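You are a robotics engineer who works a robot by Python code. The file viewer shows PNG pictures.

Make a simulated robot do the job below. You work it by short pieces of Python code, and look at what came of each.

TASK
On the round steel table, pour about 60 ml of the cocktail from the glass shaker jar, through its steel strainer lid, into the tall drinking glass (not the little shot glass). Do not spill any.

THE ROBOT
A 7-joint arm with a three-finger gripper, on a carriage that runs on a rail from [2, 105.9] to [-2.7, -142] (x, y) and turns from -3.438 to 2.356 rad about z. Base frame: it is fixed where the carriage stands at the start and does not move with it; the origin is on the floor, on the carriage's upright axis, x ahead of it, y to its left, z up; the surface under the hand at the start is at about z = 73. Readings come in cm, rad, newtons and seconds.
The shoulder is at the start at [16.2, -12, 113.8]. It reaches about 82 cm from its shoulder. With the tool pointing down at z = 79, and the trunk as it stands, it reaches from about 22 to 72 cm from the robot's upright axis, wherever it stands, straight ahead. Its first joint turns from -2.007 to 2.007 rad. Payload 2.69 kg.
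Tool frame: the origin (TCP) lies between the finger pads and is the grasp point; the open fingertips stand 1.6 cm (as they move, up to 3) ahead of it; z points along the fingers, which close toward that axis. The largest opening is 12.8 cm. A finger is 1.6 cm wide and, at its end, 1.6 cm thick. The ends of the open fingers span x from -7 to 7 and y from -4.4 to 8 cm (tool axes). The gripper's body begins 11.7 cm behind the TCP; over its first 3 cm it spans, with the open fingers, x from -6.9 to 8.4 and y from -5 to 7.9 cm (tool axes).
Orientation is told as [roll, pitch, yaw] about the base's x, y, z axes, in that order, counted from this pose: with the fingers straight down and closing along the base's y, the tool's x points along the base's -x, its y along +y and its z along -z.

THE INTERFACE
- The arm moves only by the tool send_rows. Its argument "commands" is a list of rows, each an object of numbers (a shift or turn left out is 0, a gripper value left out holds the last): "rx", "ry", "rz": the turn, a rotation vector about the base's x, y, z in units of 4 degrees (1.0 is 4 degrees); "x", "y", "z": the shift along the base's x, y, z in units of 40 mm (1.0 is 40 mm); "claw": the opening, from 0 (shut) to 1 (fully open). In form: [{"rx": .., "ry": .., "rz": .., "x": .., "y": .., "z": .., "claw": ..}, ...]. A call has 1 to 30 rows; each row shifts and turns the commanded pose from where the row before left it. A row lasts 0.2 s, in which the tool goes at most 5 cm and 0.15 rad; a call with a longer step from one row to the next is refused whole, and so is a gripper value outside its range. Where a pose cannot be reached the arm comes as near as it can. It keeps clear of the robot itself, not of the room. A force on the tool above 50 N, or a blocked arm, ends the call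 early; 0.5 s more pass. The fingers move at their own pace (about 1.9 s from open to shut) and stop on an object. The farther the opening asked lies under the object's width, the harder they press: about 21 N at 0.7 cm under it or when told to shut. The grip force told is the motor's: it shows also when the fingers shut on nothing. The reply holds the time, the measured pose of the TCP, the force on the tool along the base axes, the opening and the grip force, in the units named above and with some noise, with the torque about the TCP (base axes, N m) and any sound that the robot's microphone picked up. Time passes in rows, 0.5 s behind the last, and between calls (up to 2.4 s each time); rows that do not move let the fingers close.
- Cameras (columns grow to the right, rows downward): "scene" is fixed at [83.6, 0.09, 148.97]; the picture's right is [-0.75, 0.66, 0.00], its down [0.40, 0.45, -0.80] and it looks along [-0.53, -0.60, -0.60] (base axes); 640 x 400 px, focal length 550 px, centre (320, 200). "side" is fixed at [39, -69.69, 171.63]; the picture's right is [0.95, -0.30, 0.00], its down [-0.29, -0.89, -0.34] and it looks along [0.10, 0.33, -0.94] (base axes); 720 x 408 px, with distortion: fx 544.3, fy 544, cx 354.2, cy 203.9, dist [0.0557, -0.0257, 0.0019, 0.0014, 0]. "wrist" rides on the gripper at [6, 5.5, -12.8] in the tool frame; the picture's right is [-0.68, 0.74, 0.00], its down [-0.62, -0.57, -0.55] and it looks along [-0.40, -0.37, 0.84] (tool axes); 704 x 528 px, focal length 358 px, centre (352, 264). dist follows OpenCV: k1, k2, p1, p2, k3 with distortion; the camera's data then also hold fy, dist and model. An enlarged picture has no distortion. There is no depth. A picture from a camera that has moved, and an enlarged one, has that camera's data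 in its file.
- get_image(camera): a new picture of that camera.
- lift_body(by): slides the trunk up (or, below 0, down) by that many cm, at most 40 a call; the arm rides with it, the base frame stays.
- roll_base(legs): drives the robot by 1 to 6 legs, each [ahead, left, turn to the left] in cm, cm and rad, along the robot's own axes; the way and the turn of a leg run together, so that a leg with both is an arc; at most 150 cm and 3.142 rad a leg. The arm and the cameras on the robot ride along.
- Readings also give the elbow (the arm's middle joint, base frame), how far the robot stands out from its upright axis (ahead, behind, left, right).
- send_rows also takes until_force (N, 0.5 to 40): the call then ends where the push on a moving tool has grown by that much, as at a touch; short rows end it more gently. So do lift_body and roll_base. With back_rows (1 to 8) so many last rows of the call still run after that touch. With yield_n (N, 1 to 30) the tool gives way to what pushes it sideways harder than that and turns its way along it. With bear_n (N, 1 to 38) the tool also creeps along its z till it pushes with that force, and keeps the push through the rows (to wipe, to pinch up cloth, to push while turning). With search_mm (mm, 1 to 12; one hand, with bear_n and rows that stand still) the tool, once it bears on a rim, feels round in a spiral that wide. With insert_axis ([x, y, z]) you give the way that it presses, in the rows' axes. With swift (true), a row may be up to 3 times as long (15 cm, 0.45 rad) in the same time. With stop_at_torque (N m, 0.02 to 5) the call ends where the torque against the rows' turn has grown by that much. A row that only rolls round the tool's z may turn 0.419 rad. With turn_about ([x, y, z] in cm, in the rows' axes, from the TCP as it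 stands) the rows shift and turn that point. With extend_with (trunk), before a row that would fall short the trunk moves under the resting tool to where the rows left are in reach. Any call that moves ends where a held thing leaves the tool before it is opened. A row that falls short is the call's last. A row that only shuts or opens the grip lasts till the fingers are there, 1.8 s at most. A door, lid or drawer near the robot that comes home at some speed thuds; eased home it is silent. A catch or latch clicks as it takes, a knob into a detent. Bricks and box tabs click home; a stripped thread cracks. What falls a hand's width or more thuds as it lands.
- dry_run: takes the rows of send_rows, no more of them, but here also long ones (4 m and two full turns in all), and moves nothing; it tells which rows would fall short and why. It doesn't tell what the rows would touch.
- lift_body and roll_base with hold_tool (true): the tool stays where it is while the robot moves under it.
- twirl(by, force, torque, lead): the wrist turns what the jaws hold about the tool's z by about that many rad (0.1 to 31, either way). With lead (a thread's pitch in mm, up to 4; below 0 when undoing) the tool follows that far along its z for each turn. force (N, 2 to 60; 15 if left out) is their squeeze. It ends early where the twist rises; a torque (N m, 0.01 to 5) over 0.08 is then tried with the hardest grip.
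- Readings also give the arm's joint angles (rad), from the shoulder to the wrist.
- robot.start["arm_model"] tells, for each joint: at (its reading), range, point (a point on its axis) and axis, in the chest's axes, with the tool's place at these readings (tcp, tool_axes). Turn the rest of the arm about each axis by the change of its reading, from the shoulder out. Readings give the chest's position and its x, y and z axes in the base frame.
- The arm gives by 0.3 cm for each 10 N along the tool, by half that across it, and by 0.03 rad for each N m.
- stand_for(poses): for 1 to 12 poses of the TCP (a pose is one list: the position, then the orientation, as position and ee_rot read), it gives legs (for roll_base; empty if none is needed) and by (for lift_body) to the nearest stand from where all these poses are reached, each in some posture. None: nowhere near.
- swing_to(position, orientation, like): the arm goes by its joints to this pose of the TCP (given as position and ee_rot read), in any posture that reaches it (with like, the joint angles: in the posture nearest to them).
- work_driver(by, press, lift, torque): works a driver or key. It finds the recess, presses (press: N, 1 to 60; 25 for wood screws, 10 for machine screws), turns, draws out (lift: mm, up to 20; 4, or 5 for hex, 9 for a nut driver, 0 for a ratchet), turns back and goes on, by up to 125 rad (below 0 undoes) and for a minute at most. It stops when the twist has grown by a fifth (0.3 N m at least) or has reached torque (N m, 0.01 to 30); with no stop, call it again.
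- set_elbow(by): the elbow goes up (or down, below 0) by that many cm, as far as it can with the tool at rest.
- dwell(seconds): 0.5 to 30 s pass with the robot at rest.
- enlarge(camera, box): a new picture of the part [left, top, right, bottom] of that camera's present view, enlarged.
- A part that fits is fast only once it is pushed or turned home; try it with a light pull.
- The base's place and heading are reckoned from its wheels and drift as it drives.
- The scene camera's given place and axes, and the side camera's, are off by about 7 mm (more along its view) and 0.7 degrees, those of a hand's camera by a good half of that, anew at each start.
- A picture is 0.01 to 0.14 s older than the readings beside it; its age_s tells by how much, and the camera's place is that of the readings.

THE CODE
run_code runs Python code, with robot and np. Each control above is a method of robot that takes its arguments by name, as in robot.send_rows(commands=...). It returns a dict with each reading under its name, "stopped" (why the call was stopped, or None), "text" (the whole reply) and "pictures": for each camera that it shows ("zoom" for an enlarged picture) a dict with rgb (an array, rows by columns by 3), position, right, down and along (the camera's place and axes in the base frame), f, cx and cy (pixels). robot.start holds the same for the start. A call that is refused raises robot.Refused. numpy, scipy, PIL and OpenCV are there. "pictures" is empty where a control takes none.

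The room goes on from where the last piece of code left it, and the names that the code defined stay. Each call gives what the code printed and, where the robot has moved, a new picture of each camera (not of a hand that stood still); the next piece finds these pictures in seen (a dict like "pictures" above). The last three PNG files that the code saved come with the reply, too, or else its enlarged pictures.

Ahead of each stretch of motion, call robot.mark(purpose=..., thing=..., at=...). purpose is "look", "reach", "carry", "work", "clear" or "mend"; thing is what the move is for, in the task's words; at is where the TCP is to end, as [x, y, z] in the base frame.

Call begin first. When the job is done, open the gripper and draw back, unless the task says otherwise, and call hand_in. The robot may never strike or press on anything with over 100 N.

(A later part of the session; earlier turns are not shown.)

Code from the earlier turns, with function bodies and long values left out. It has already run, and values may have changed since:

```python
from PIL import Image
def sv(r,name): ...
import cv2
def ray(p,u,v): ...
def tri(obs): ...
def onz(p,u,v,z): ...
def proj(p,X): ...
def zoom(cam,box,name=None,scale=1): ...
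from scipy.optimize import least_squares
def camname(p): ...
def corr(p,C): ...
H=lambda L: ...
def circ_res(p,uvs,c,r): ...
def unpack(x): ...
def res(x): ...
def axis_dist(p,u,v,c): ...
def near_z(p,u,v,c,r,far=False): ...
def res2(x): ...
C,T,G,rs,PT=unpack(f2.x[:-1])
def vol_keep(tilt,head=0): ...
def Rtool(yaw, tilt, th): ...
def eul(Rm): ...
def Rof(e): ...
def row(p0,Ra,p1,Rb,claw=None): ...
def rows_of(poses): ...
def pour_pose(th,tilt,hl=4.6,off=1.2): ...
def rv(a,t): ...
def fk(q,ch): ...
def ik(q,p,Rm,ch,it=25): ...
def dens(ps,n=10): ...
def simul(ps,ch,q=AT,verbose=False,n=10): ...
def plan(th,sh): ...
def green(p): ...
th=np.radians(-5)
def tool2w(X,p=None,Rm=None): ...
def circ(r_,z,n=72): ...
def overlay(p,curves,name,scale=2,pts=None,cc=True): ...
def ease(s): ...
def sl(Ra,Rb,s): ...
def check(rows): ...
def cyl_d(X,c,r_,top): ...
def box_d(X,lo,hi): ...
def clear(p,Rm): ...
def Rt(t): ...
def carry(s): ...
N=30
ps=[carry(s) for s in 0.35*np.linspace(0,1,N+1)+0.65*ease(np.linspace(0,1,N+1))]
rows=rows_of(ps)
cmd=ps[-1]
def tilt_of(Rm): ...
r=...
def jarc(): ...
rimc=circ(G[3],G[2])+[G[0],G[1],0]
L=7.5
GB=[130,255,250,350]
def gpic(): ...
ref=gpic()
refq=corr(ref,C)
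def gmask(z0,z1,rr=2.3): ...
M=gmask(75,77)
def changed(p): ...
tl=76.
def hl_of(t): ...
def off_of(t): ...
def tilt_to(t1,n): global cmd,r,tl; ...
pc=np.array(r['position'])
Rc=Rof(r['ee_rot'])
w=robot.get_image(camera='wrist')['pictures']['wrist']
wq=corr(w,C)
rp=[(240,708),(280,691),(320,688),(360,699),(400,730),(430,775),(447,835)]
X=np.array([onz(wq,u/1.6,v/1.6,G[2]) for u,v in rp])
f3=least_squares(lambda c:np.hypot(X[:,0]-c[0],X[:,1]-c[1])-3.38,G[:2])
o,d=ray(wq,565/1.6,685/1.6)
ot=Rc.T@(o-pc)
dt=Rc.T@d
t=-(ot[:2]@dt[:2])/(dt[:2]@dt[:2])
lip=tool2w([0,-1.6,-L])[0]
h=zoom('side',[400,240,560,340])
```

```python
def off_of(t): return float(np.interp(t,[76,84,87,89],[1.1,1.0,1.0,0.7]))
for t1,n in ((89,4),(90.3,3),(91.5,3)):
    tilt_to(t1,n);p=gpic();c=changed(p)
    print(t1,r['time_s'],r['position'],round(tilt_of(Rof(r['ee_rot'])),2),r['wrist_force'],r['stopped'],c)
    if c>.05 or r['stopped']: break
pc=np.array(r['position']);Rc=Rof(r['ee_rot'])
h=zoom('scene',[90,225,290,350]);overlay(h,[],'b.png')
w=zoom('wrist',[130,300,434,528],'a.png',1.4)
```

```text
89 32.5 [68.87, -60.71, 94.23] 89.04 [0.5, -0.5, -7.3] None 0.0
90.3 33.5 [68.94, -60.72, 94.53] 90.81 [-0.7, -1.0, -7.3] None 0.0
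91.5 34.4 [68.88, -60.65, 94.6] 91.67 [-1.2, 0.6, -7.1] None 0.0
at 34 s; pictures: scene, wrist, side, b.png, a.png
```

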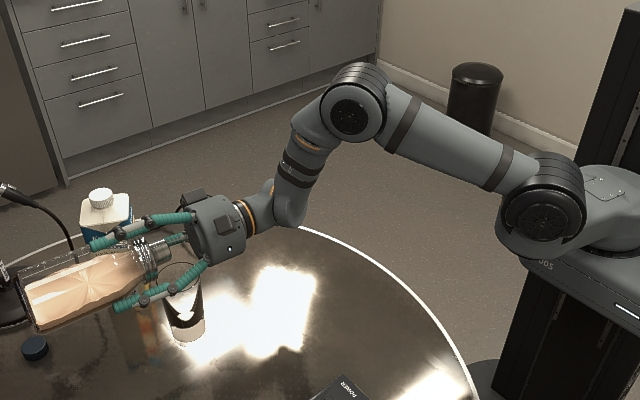

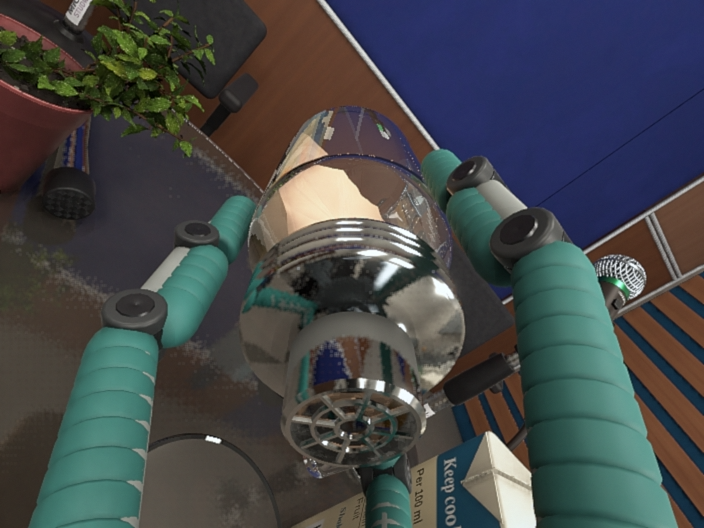

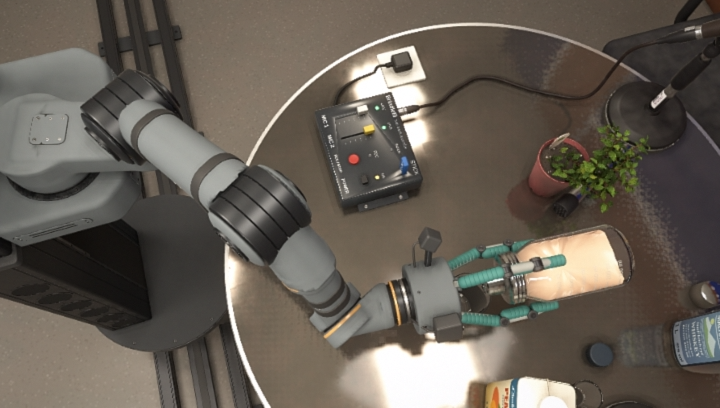

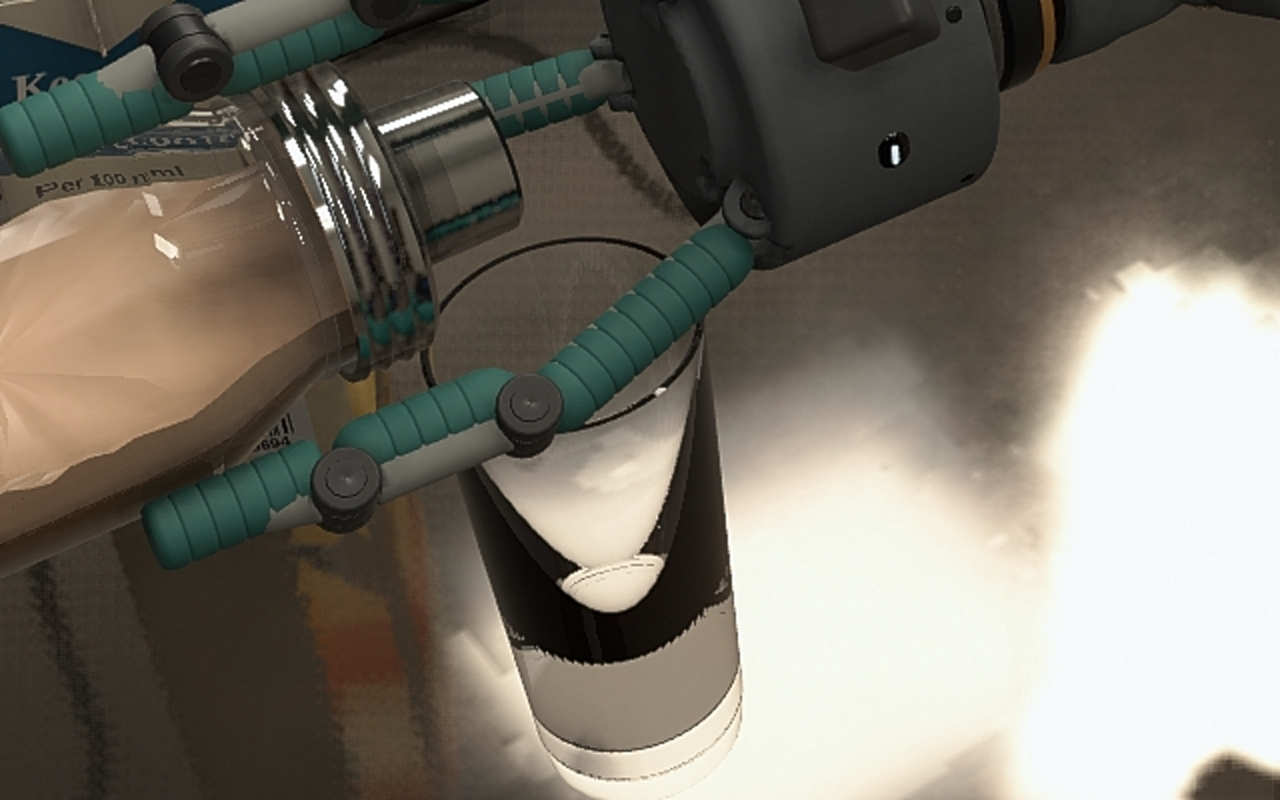

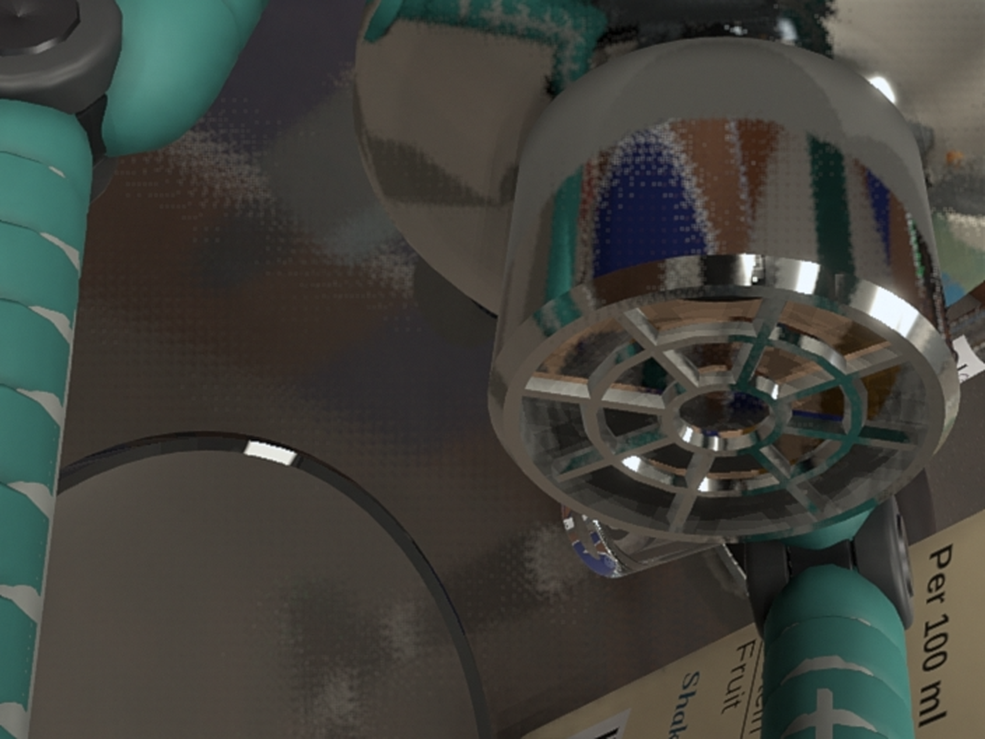

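```python
def wstream():
    a=robot.get_image(camera='wrist')['pictures']['wrist']['rgb'].astype(int)[445:528,165:290]
    return int(((a[...,0]-a[...,2])>35).sum())
print(wstream())
for t1,n in ((92.6,3),(93.7,3),(94.8,3)):
    tilt_to(t1,n);p=gpic();c=changed(p);ws=wstream()
    print(t1,r['time_s'],r['position'],round(tilt_of(Rof(r['ee_rot'])),2),r['wrist_force'],r['stopped'],c,ws)
    if c>.05 or ws>60 or r['stopped']: break
pc=np.array(r['position']);Rc=Rof(r['ee_rot'])
h=zoom('scene',[90,225,290,350]);overlay(h,[],'b.png')
w=zoom('wrist',[130,300,434,528],'a.png',1.4)
```

```text
0
92.6 35.2 [68.82, -60.59, 94.76] 92.53 [0.1, 0.5, -6.7] None 0.0 0
93.7 36.0 [68.73, -60.69, 95.02] 93.85 [-0.2, 0.1, -7.2] None 0.0 0
94.8 37.0 [68.74, -60.74, 95.07] 95.23 [0.1, 0.3, -6.5] None 0.0 0
at 37 s; pictures: scene, wrist, side, b.png, a.png
```

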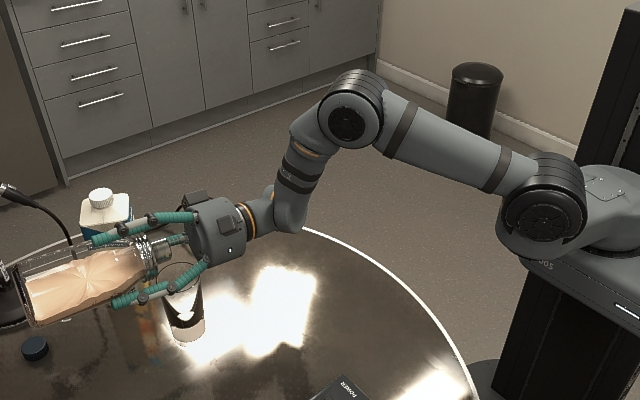

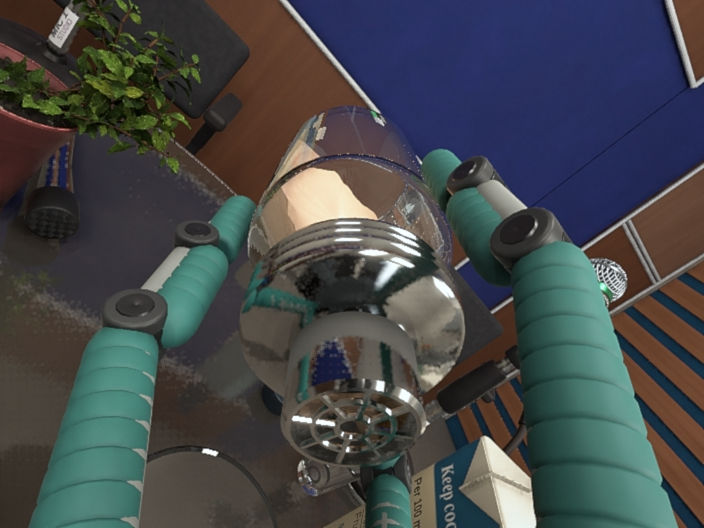

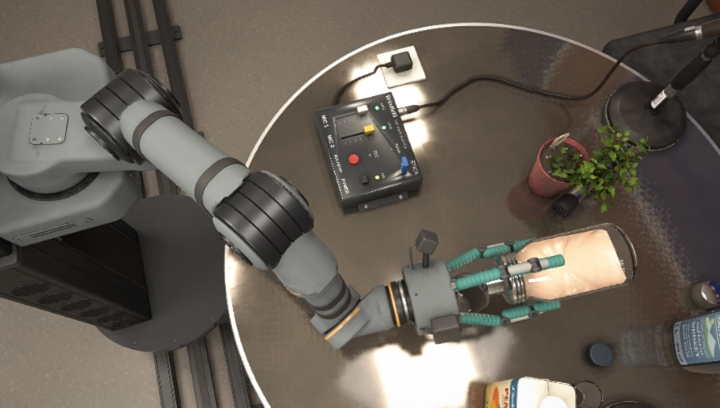

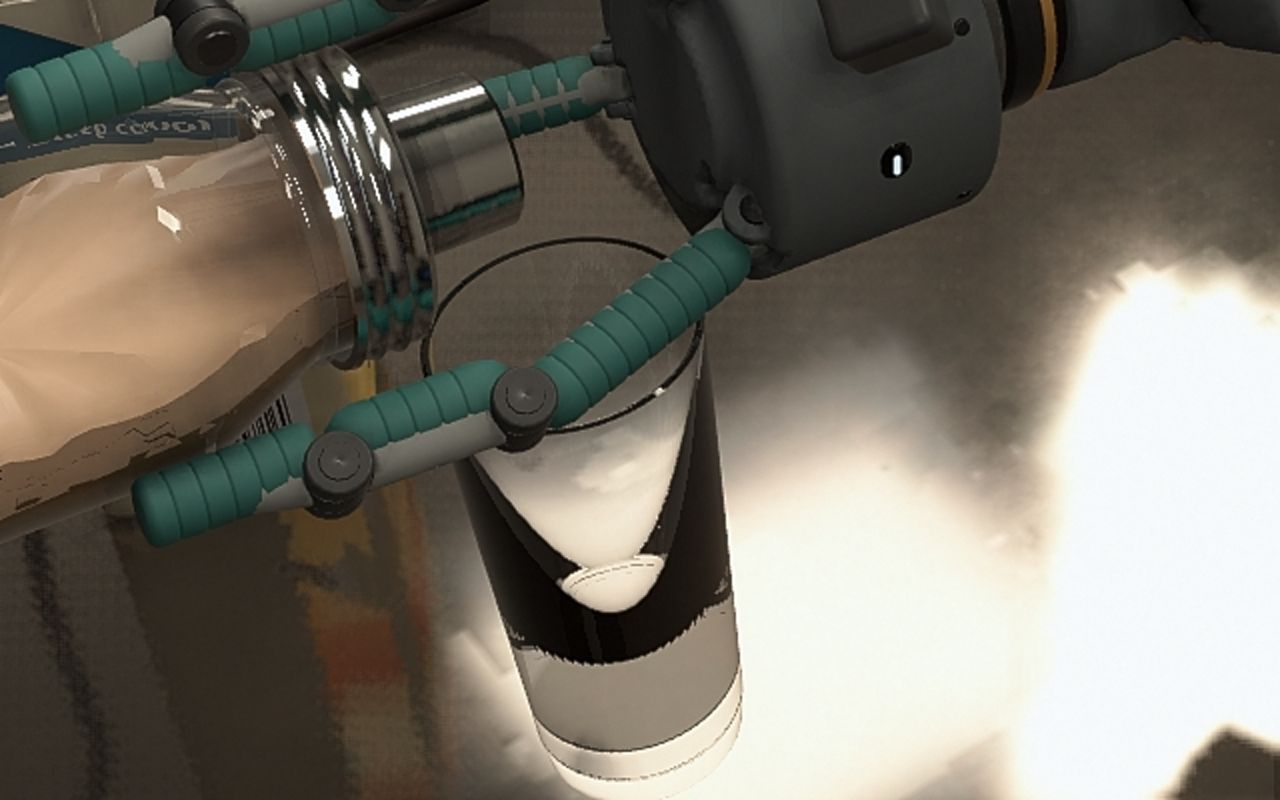

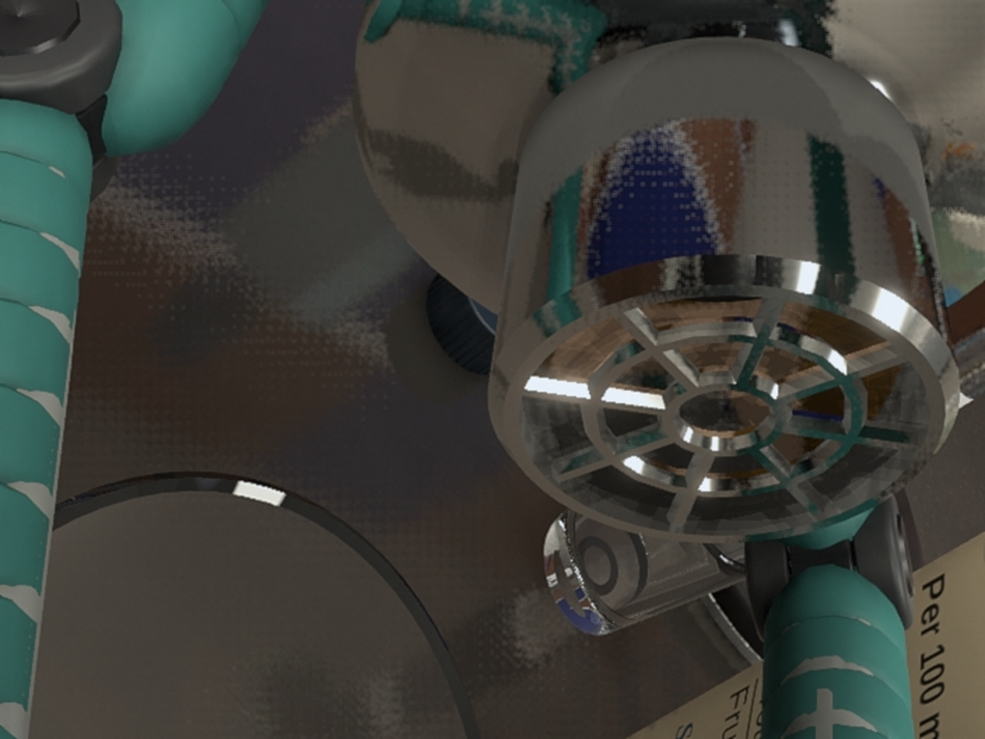

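```python
r=robot.dwell(seconds=2);print(r['text'])
pc=np.array(r['position']);Rc=Rof(r['ee_rot']);print(tilt_of(Rc),changed(gpic()),wstream())
l1=zoom('scene',[10,215,210,340],'a.png',2)
l2=zoom('side',[460,215,650,323],'b.png',2)
l3=zoom('wrist',[230,95,470,275],'c.png',1.5)
print('lip',tool2w([0,-1.55,-L]))
```

```text
time_s: 39.0
position: [68.85, -60.55, 95.01]
ee_rot: [1.662, 0.002, -1.657]
wrist_force: [0.2, 0.1, -6.2]
mean force: [0.01, -0.15, -6.92]
moment: [0.04, 0.3, -0.05]
finger_gap: 8.93
finger_force: 20.5
joint angles: [0.244, 0.78, 1.121, 1.662, 1.658, 1.744, -1.817]
elbow: [35.07, -48.41, 113.14]
trunk travel left (down, up): [-65.5, 33.5]
robot x, y, heading: [-0.6, -20.76, -0.006]
stands out: [72.6, 21.8, 148.2, 142.1]
chest position: [-0.29, -21.13, 103.9]
chest axes: [[1.0, -0.0034, -0.0008], [0.0034, 1.0, 0.0004], [0.0008, -0.0004, 1.0]]
95.22557507050055 0.0 0
lip [[ 61.55 -59.91  92.78]]
at 39 s; pictures: scene, wrist, side, a.png, b.png, c.png
```

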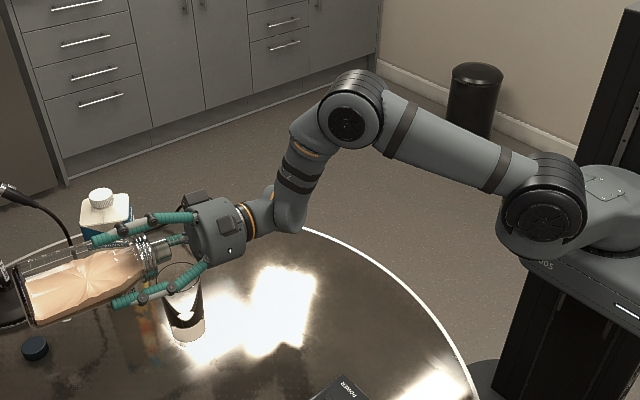

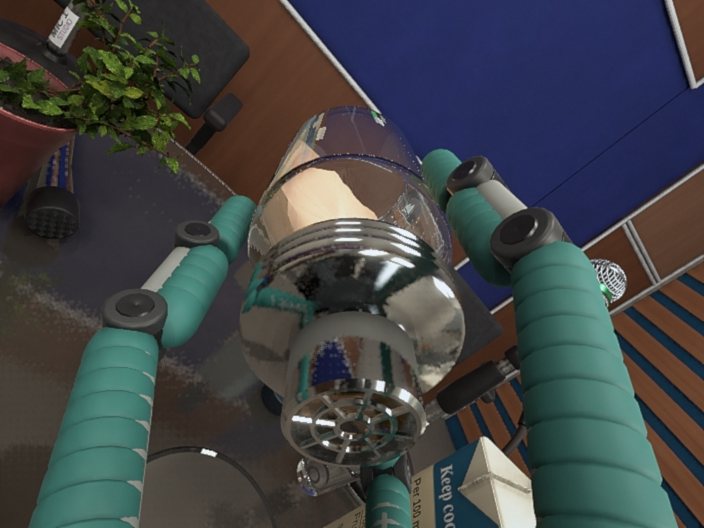

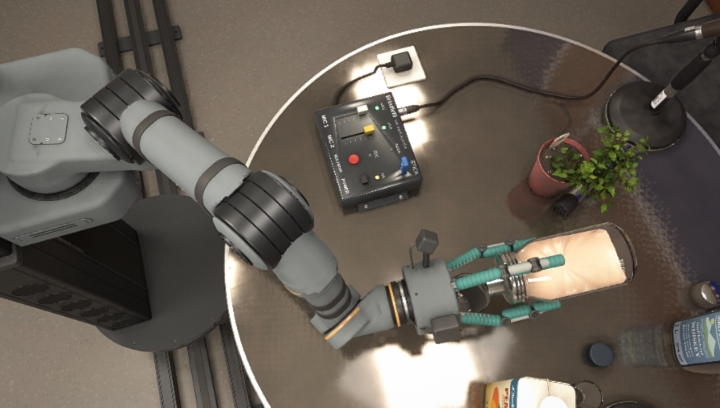

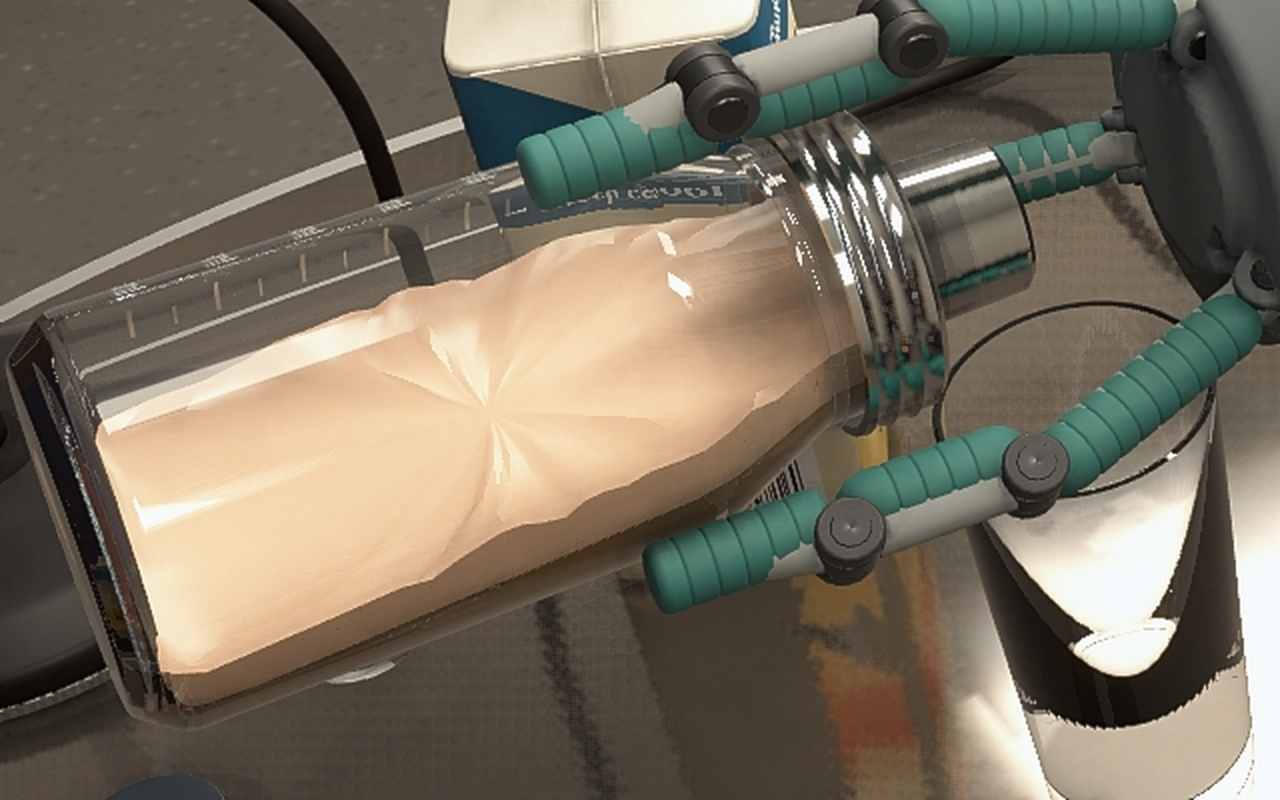

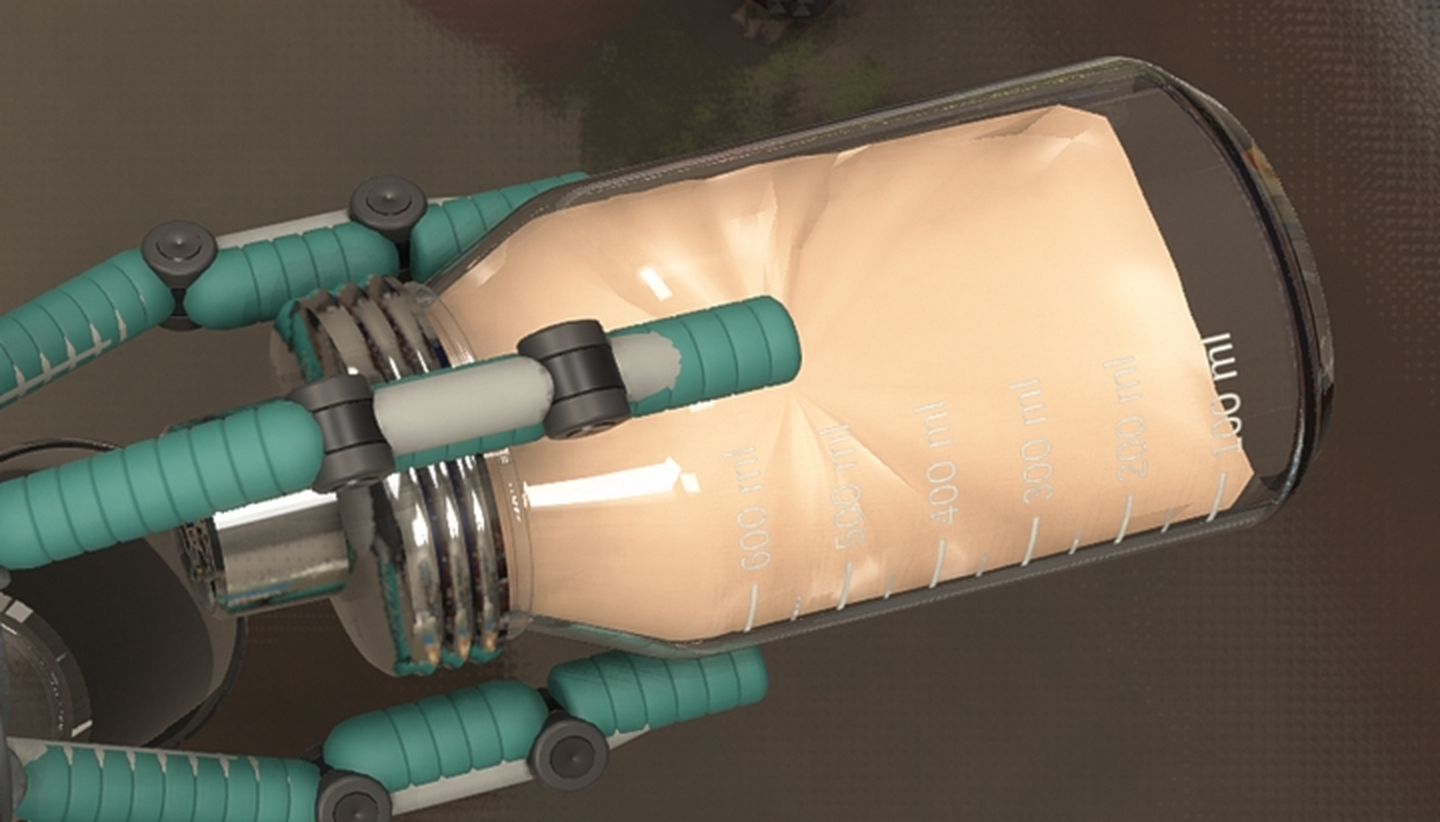

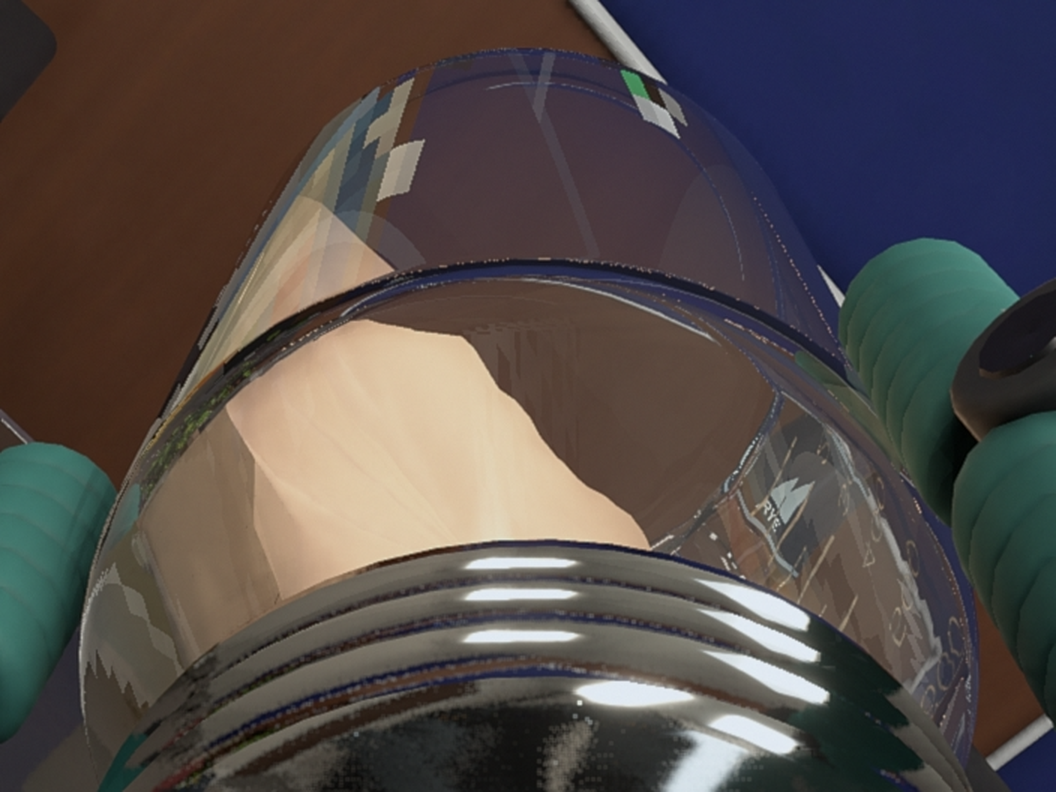

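```python
q1=corr(l1,C);q2=corr(l2,C)
n=Rc[:,0];o,d=ray(q1,490/2,408/2);X=o+d*((pc-o)@n)/(d@n);print('foam centre',X,Rc.T@(X-pc))
print('corner near',tri([(q1,163/2,668/2),(q2,1100/2,115/2)]),'far',tri([(q1,98/2,430/2),(q2,1245/2,480/2)]))
def on_jar(q,u,v,rr):
    o,d=ray(q,u,v);o=Rc.T@(o-pc);d=Rc.T@d;a=d[:2]@d[:2];b=o[:2]@d[:2];c=o[:2]@o[:2]-rr*rr
    return o+d*(-b-np.sqrt(b*b-a*c))/a
mk=np.array([on_jar(q2,u/2,v/2,4.5) for u,v in [(1221,476),(1129,498),(1035,520),(941,542),(848,564),(754,587)]]);print(mk, 'r_in',np.sqrt(100/np.abs(np.diff(mk[:,2])).mean()/np.pi))
overlay(l1,jarc(),'a.png');overlay(l2,jarc(),'b.png')
for V in (170,200,230):
    hs=np.linspace(0,3,301);print(V,[ (t,round(float(np.interp(V,[vol_keep(t,h) for h in hs],hs)),2)) for t in (93,95.2,97,99,101)])
```

```text
foam centre [ 72.96 -60.91  95.1 ] [ 0.   -0.29  4.12]
corner near (array([ 80.79, -57.78,  95.47]), [0.06, 0.06]) far (array([ 79.78, -64.97,  95.87]), [0.25, 0.25])
[[-3.66  2.62  9.99]
 [-3.67  2.6   8.32]
 [-3.68  2.6   6.6 ]
 [-3.68  2.59  4.89]
 [-3.69  2.58  3.19]
 [-3.71  2.55  1.47]] r_in 4.321241222639578
170 [(93, 0.16), (95.2, 0.57), (97, 0.9), (99, 1.26), (101, 1.6)]
200 [(93, 0.41), (95.2, 0.81), (97, 1.14), (99, 1.5), (101, 1.85)]
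230 [(93, 0.64), (95.2, 1.05), (97, 1.37), (99, 1.73), (101, 2.08)]
at 39 s; pictures: a.png, b.png
```

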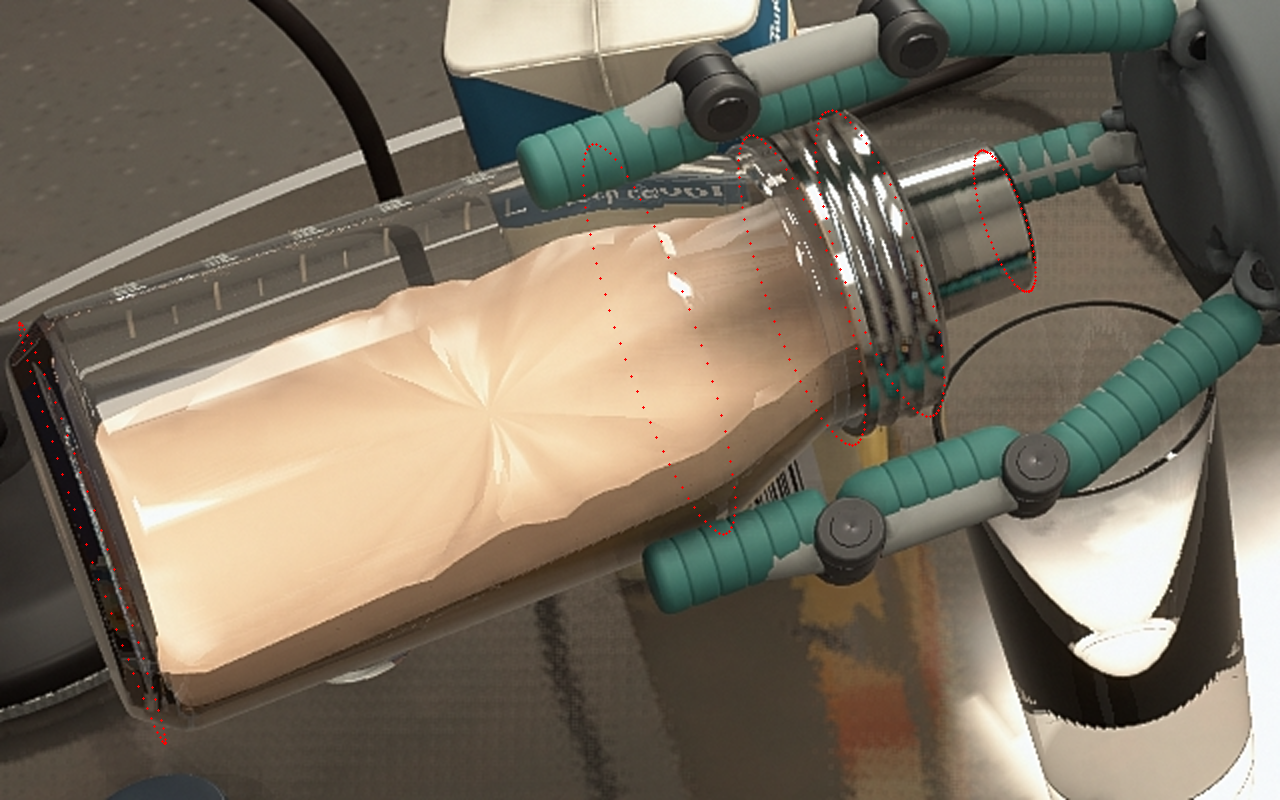

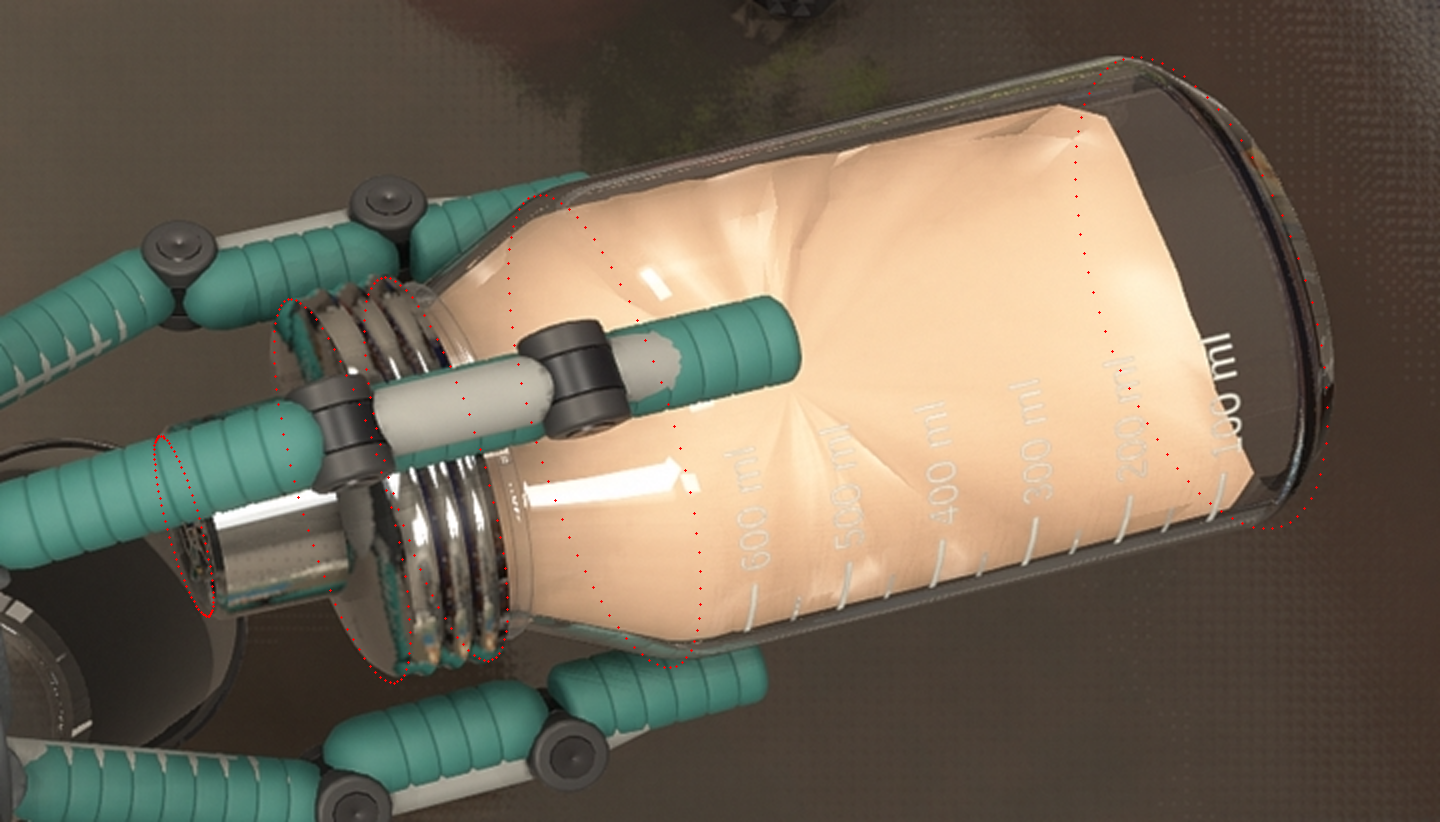

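```python
def hl_of(t): return float(np.interp(t,[76,84,94.8,110],[6.3,4.85,4.85,6.0]))
print([(t,round(clear(*pour_pose(th,t,hl_of(t)-.15,1.0))[0],2)) for t in (95,97,99,101,103)])
for t1,n in ((95.8,3),(96.7,3),(97.6,3),(98.5,3)):
    tilt_to(t1,n);p=gpic();c=changed(p);ws=wstream()
    print(t1,r['time_s'],r['position'],round(tilt_of(Rof(r['ee_rot'])),2),r['wrist_force'],r['stopped'],c,ws)
    if c>.05 or ws>40 or r['stopped']: break
pc=np.array(r['position']);Rc=Rof(r['ee_rot'])
h=zoom('scene',[90,225,290,350]);overlay(h,[],'b.png')
w=zoom('wrist',[130,300,434,528],'a.png',1.4)
```

```text
[(95, np.float64(0.95)), (97, np.float64(0.91)), (99, np.float64(0.86)), (101, np.float64(0.83)), (103, np.float64(0.82))]
95.8 40.0 [68.76, -60.7, 95.37] 95.74 [-0.2, -0.8, -7.0] None 0.0 0
96.7 40.8 [68.79, -60.77, 95.55] 96.49 [0.2, 0.1, -6.6] None 0.0 0
97.6 41.8 [68.6, -60.77, 95.68] 97.92 [0.2, -0.4, -7.3] None 0.0 0
98.5 42.9 [68.6, -60.71, 95.77] 98.89 [0.9, -0.3, -6.7] None 0.0 0
at 43 s; pictures: scene, wrist, side, b.png, a.png
```

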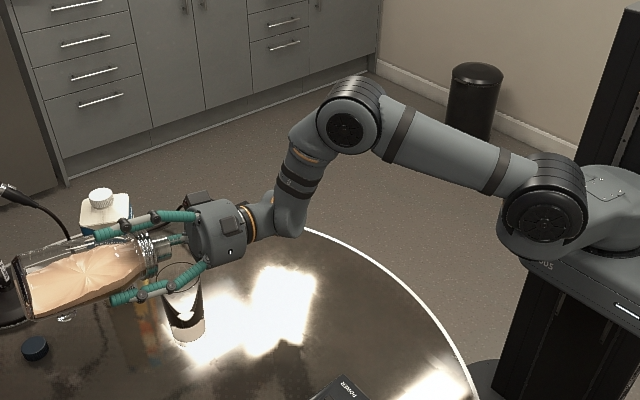

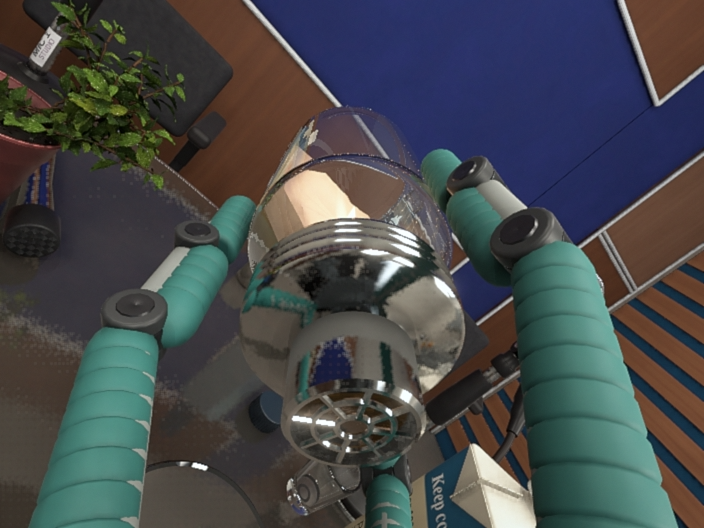

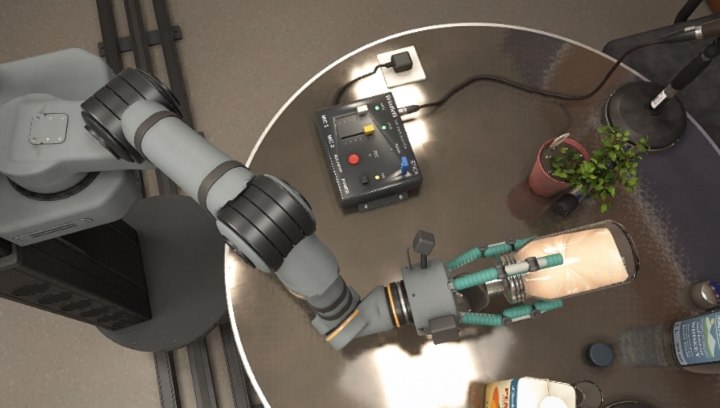

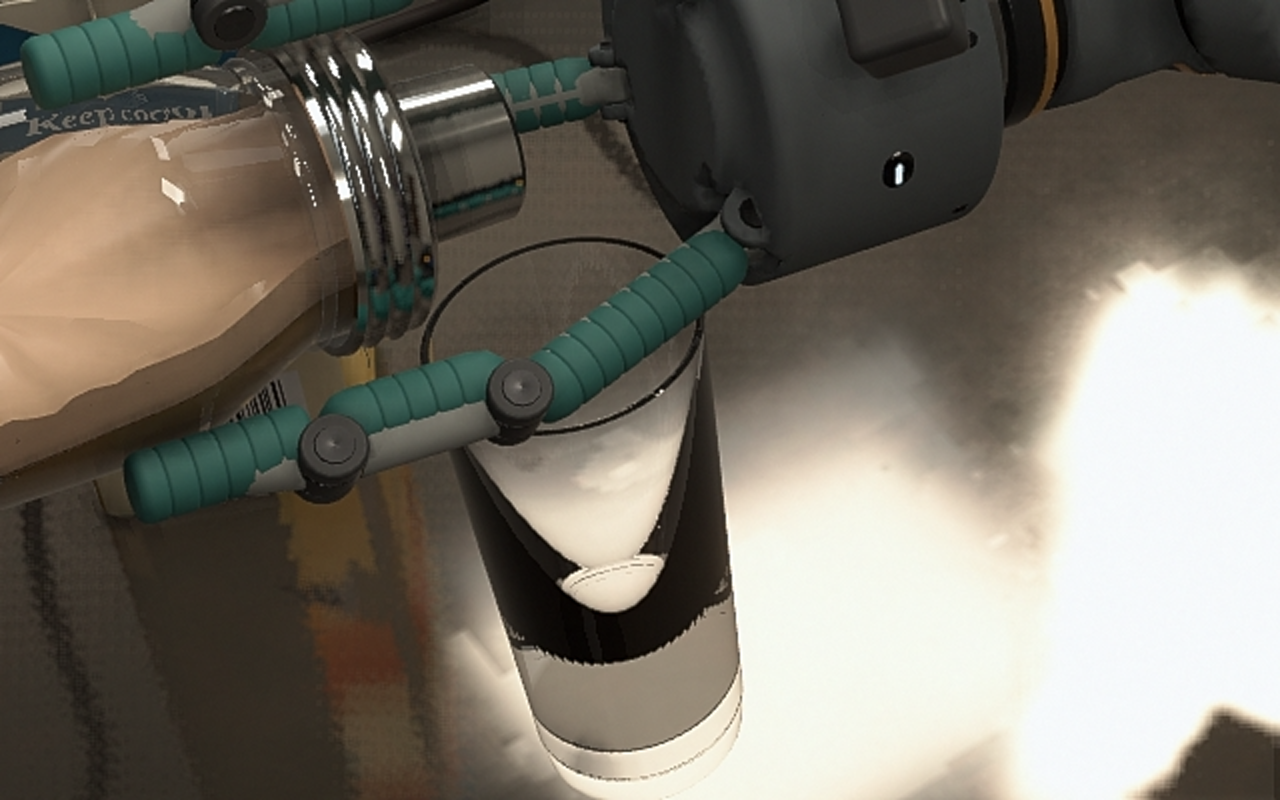

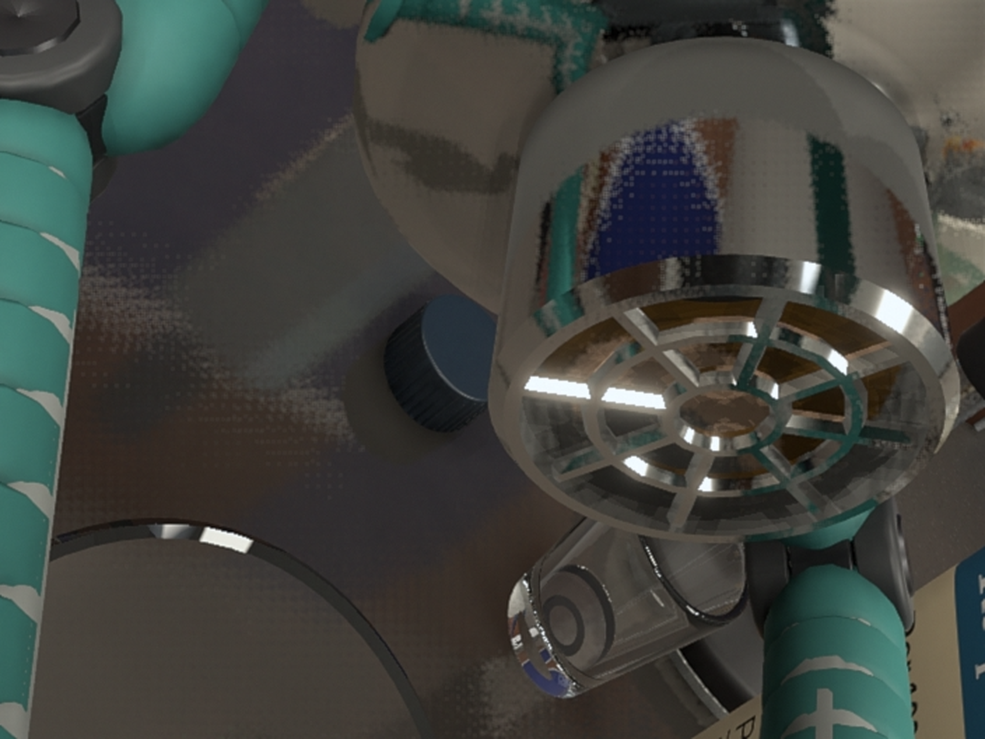

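```python
print(changed(gpic()),wstream())
for t1,n in ((99.5,3),(100.5,3),(101.5,3),(102.5,3)):
    tilt_to(t1,n);p=gpic();c=changed(p);ws=wstream()
    print(t1,r['time_s'],r['position'],round(tilt_of(Rof(r['ee_rot'])),2),r['wrist_force'],r['moment'],r['stopped'],c,ws)
    if c>.05 or ws>40 or r['stopped']: break
pc=np.array(r['position']);Rc=Rof(r['ee_rot'])
h=zoom('scene',[90,225,290,350]);overlay(h,[],'b.png')
w=zoom('wrist',[130,300,434,528],'a.png',1.4)
```

```text
0.0 0
99.5 43.8 [68.41, -60.58, 96.02] 99.69 [0.5, -0.1, -7.3] [0.03, 0.26, 0.02] None 0.0 0
100.5 44.8 [68.53, -60.78, 96.19] 100.5 [-0.4, 0.2, -6.3] [-0.01, 0.29, 0.05] None 0.0 0
101.5 45.6 [68.32, -60.66, 96.47] 101.59 [0.1, -0.5, -6.7] [0.05, 0.23, 0.01] None 0.5665108029667849 0
at 47 s; pictures: scene, wrist, side, b.png, a.png
```

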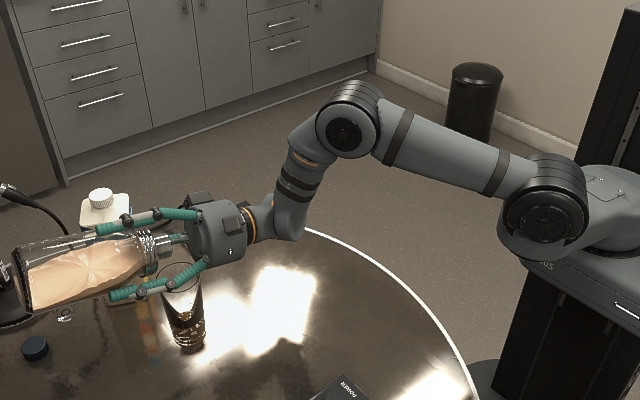

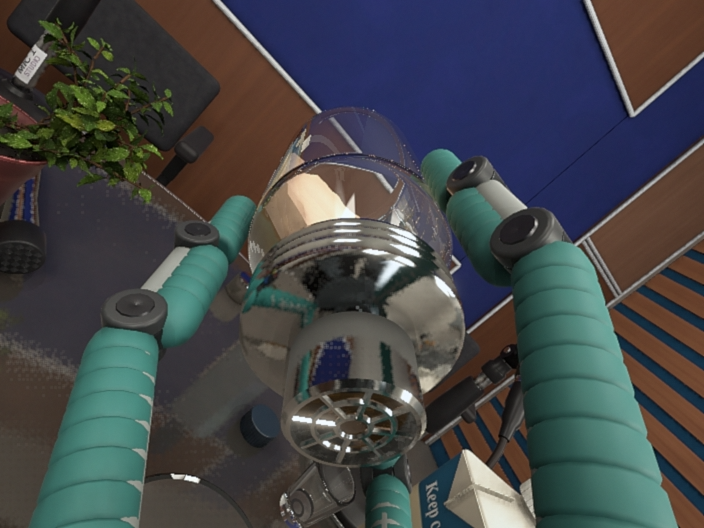

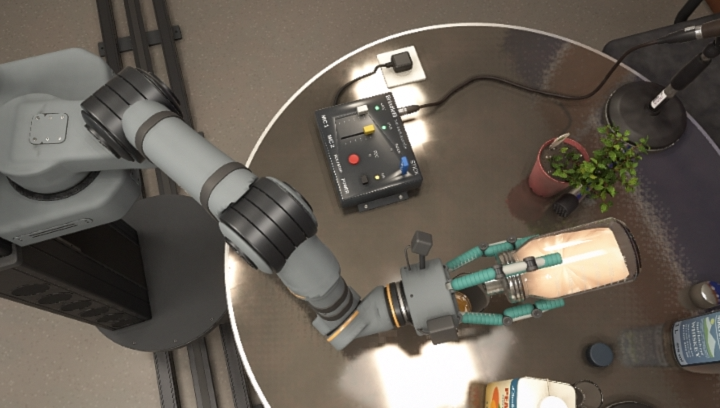

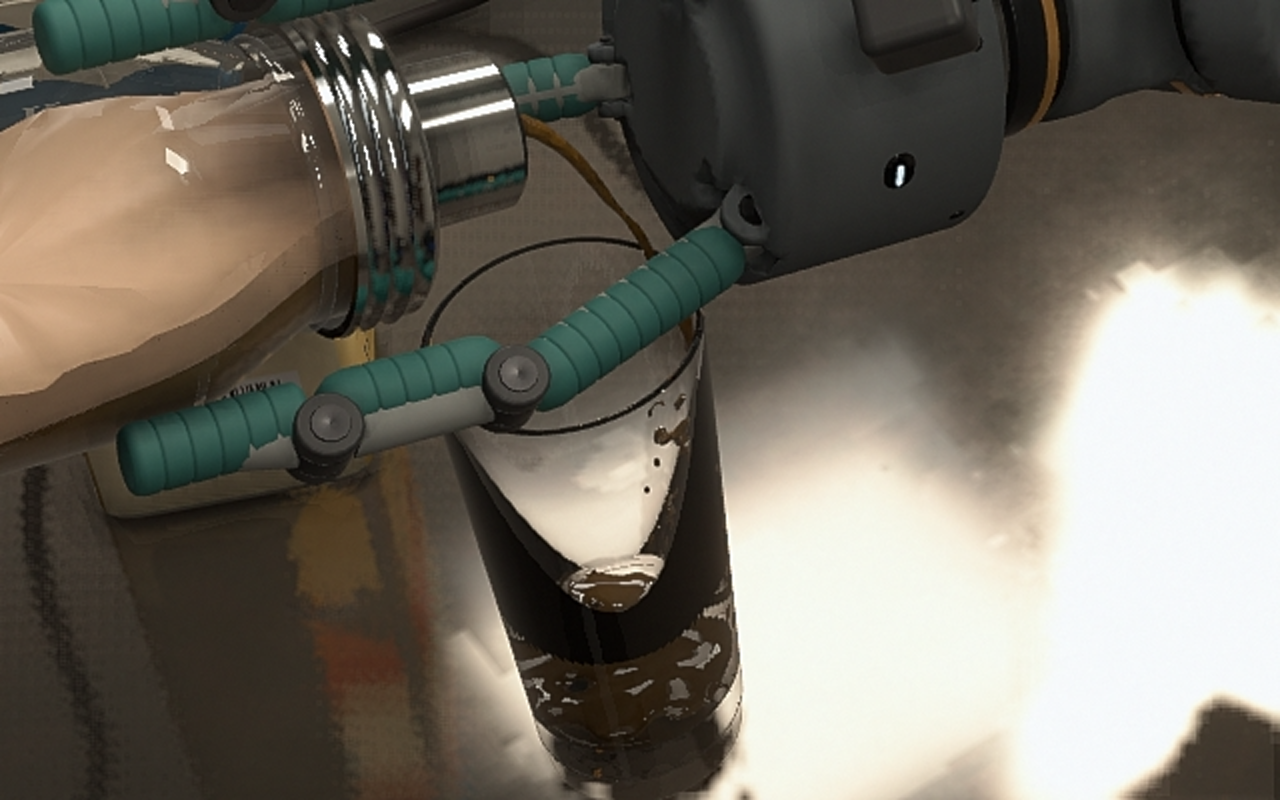

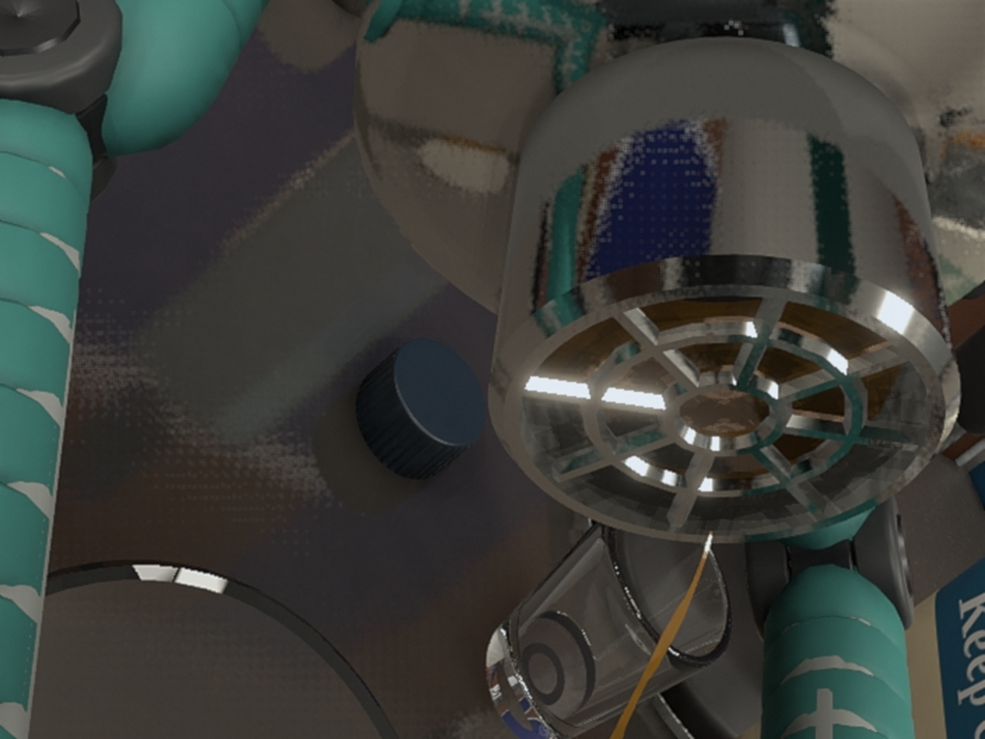

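```python
qh=corr(h,C);n=Rc[:,0];u_=np.array([np.cos(th),np.sin(th),0])
SP=[]
for u,v in [(527,125),(550,135),(575,155),(600,185),(630,225),(652,250),(688,330)]:
    o,d=ray(qh,u/2,v/2);X=o+d*((pc-o)@n)/(d@n);SP.append(X);print(X,'from centre',round((X-G[:3])@u_,2),'above rim',round(X[2]-G[2],2),'tool',Rc.T@(X-pc))
print('spout',tool2w([0,0,-L]),(tool2w([0,0,-L])[0]-G[:3])@u_)
Image.fromarray(p['rgb']).resize((1280,800),Image.LANCZOS).save('a.png')
a=seen['scene']['rgb'][215:375,110:270];Image.fromarray(a).resize((960,960),Image.LANCZOS).save('b.png')
a=seen['side']['rgb'][230:370,390:560];Image.fromarray(a).resize((1020,840),Image.LANCZOS).save('c.png')
```

```text
[ 60.43 -59.96  94.71] from centre -0.21 above rim 6.63 tool [ 0.   -0.13 -8.12]
[ 59.95 -59.92  94.15] from centre -0.68 above rim 6.07 tool [ 0.   -0.59 -8.7 ]
[ 59.46 -59.88  93.26] from centre -1.17 above rim 5.18 tool [-0.   -1.36 -9.35]
[ 59.02 -59.84  92.06] from centre -1.62 above rim 3.98 tool [ -0.    -2.44 -10.04]
[ 58.48 -59.8   90.46] from centre -2.15 above rim 2.38 tool [ -0.    -3.91 -10.88]
[ 58.06 -59.76  89.39] from centre -2.58 above rim 1.31 tool [  0.    -4.87 -11.51]
[ 57.53 -59.72  86.33] from centre -3.11 above rim -1.75 tool [  0.    -7.76 -12.64]
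spout [[ 61.   -60.01  94.96]] 0.3719991581197
at 47 s; pictures: a.png, b.png, c.png
```

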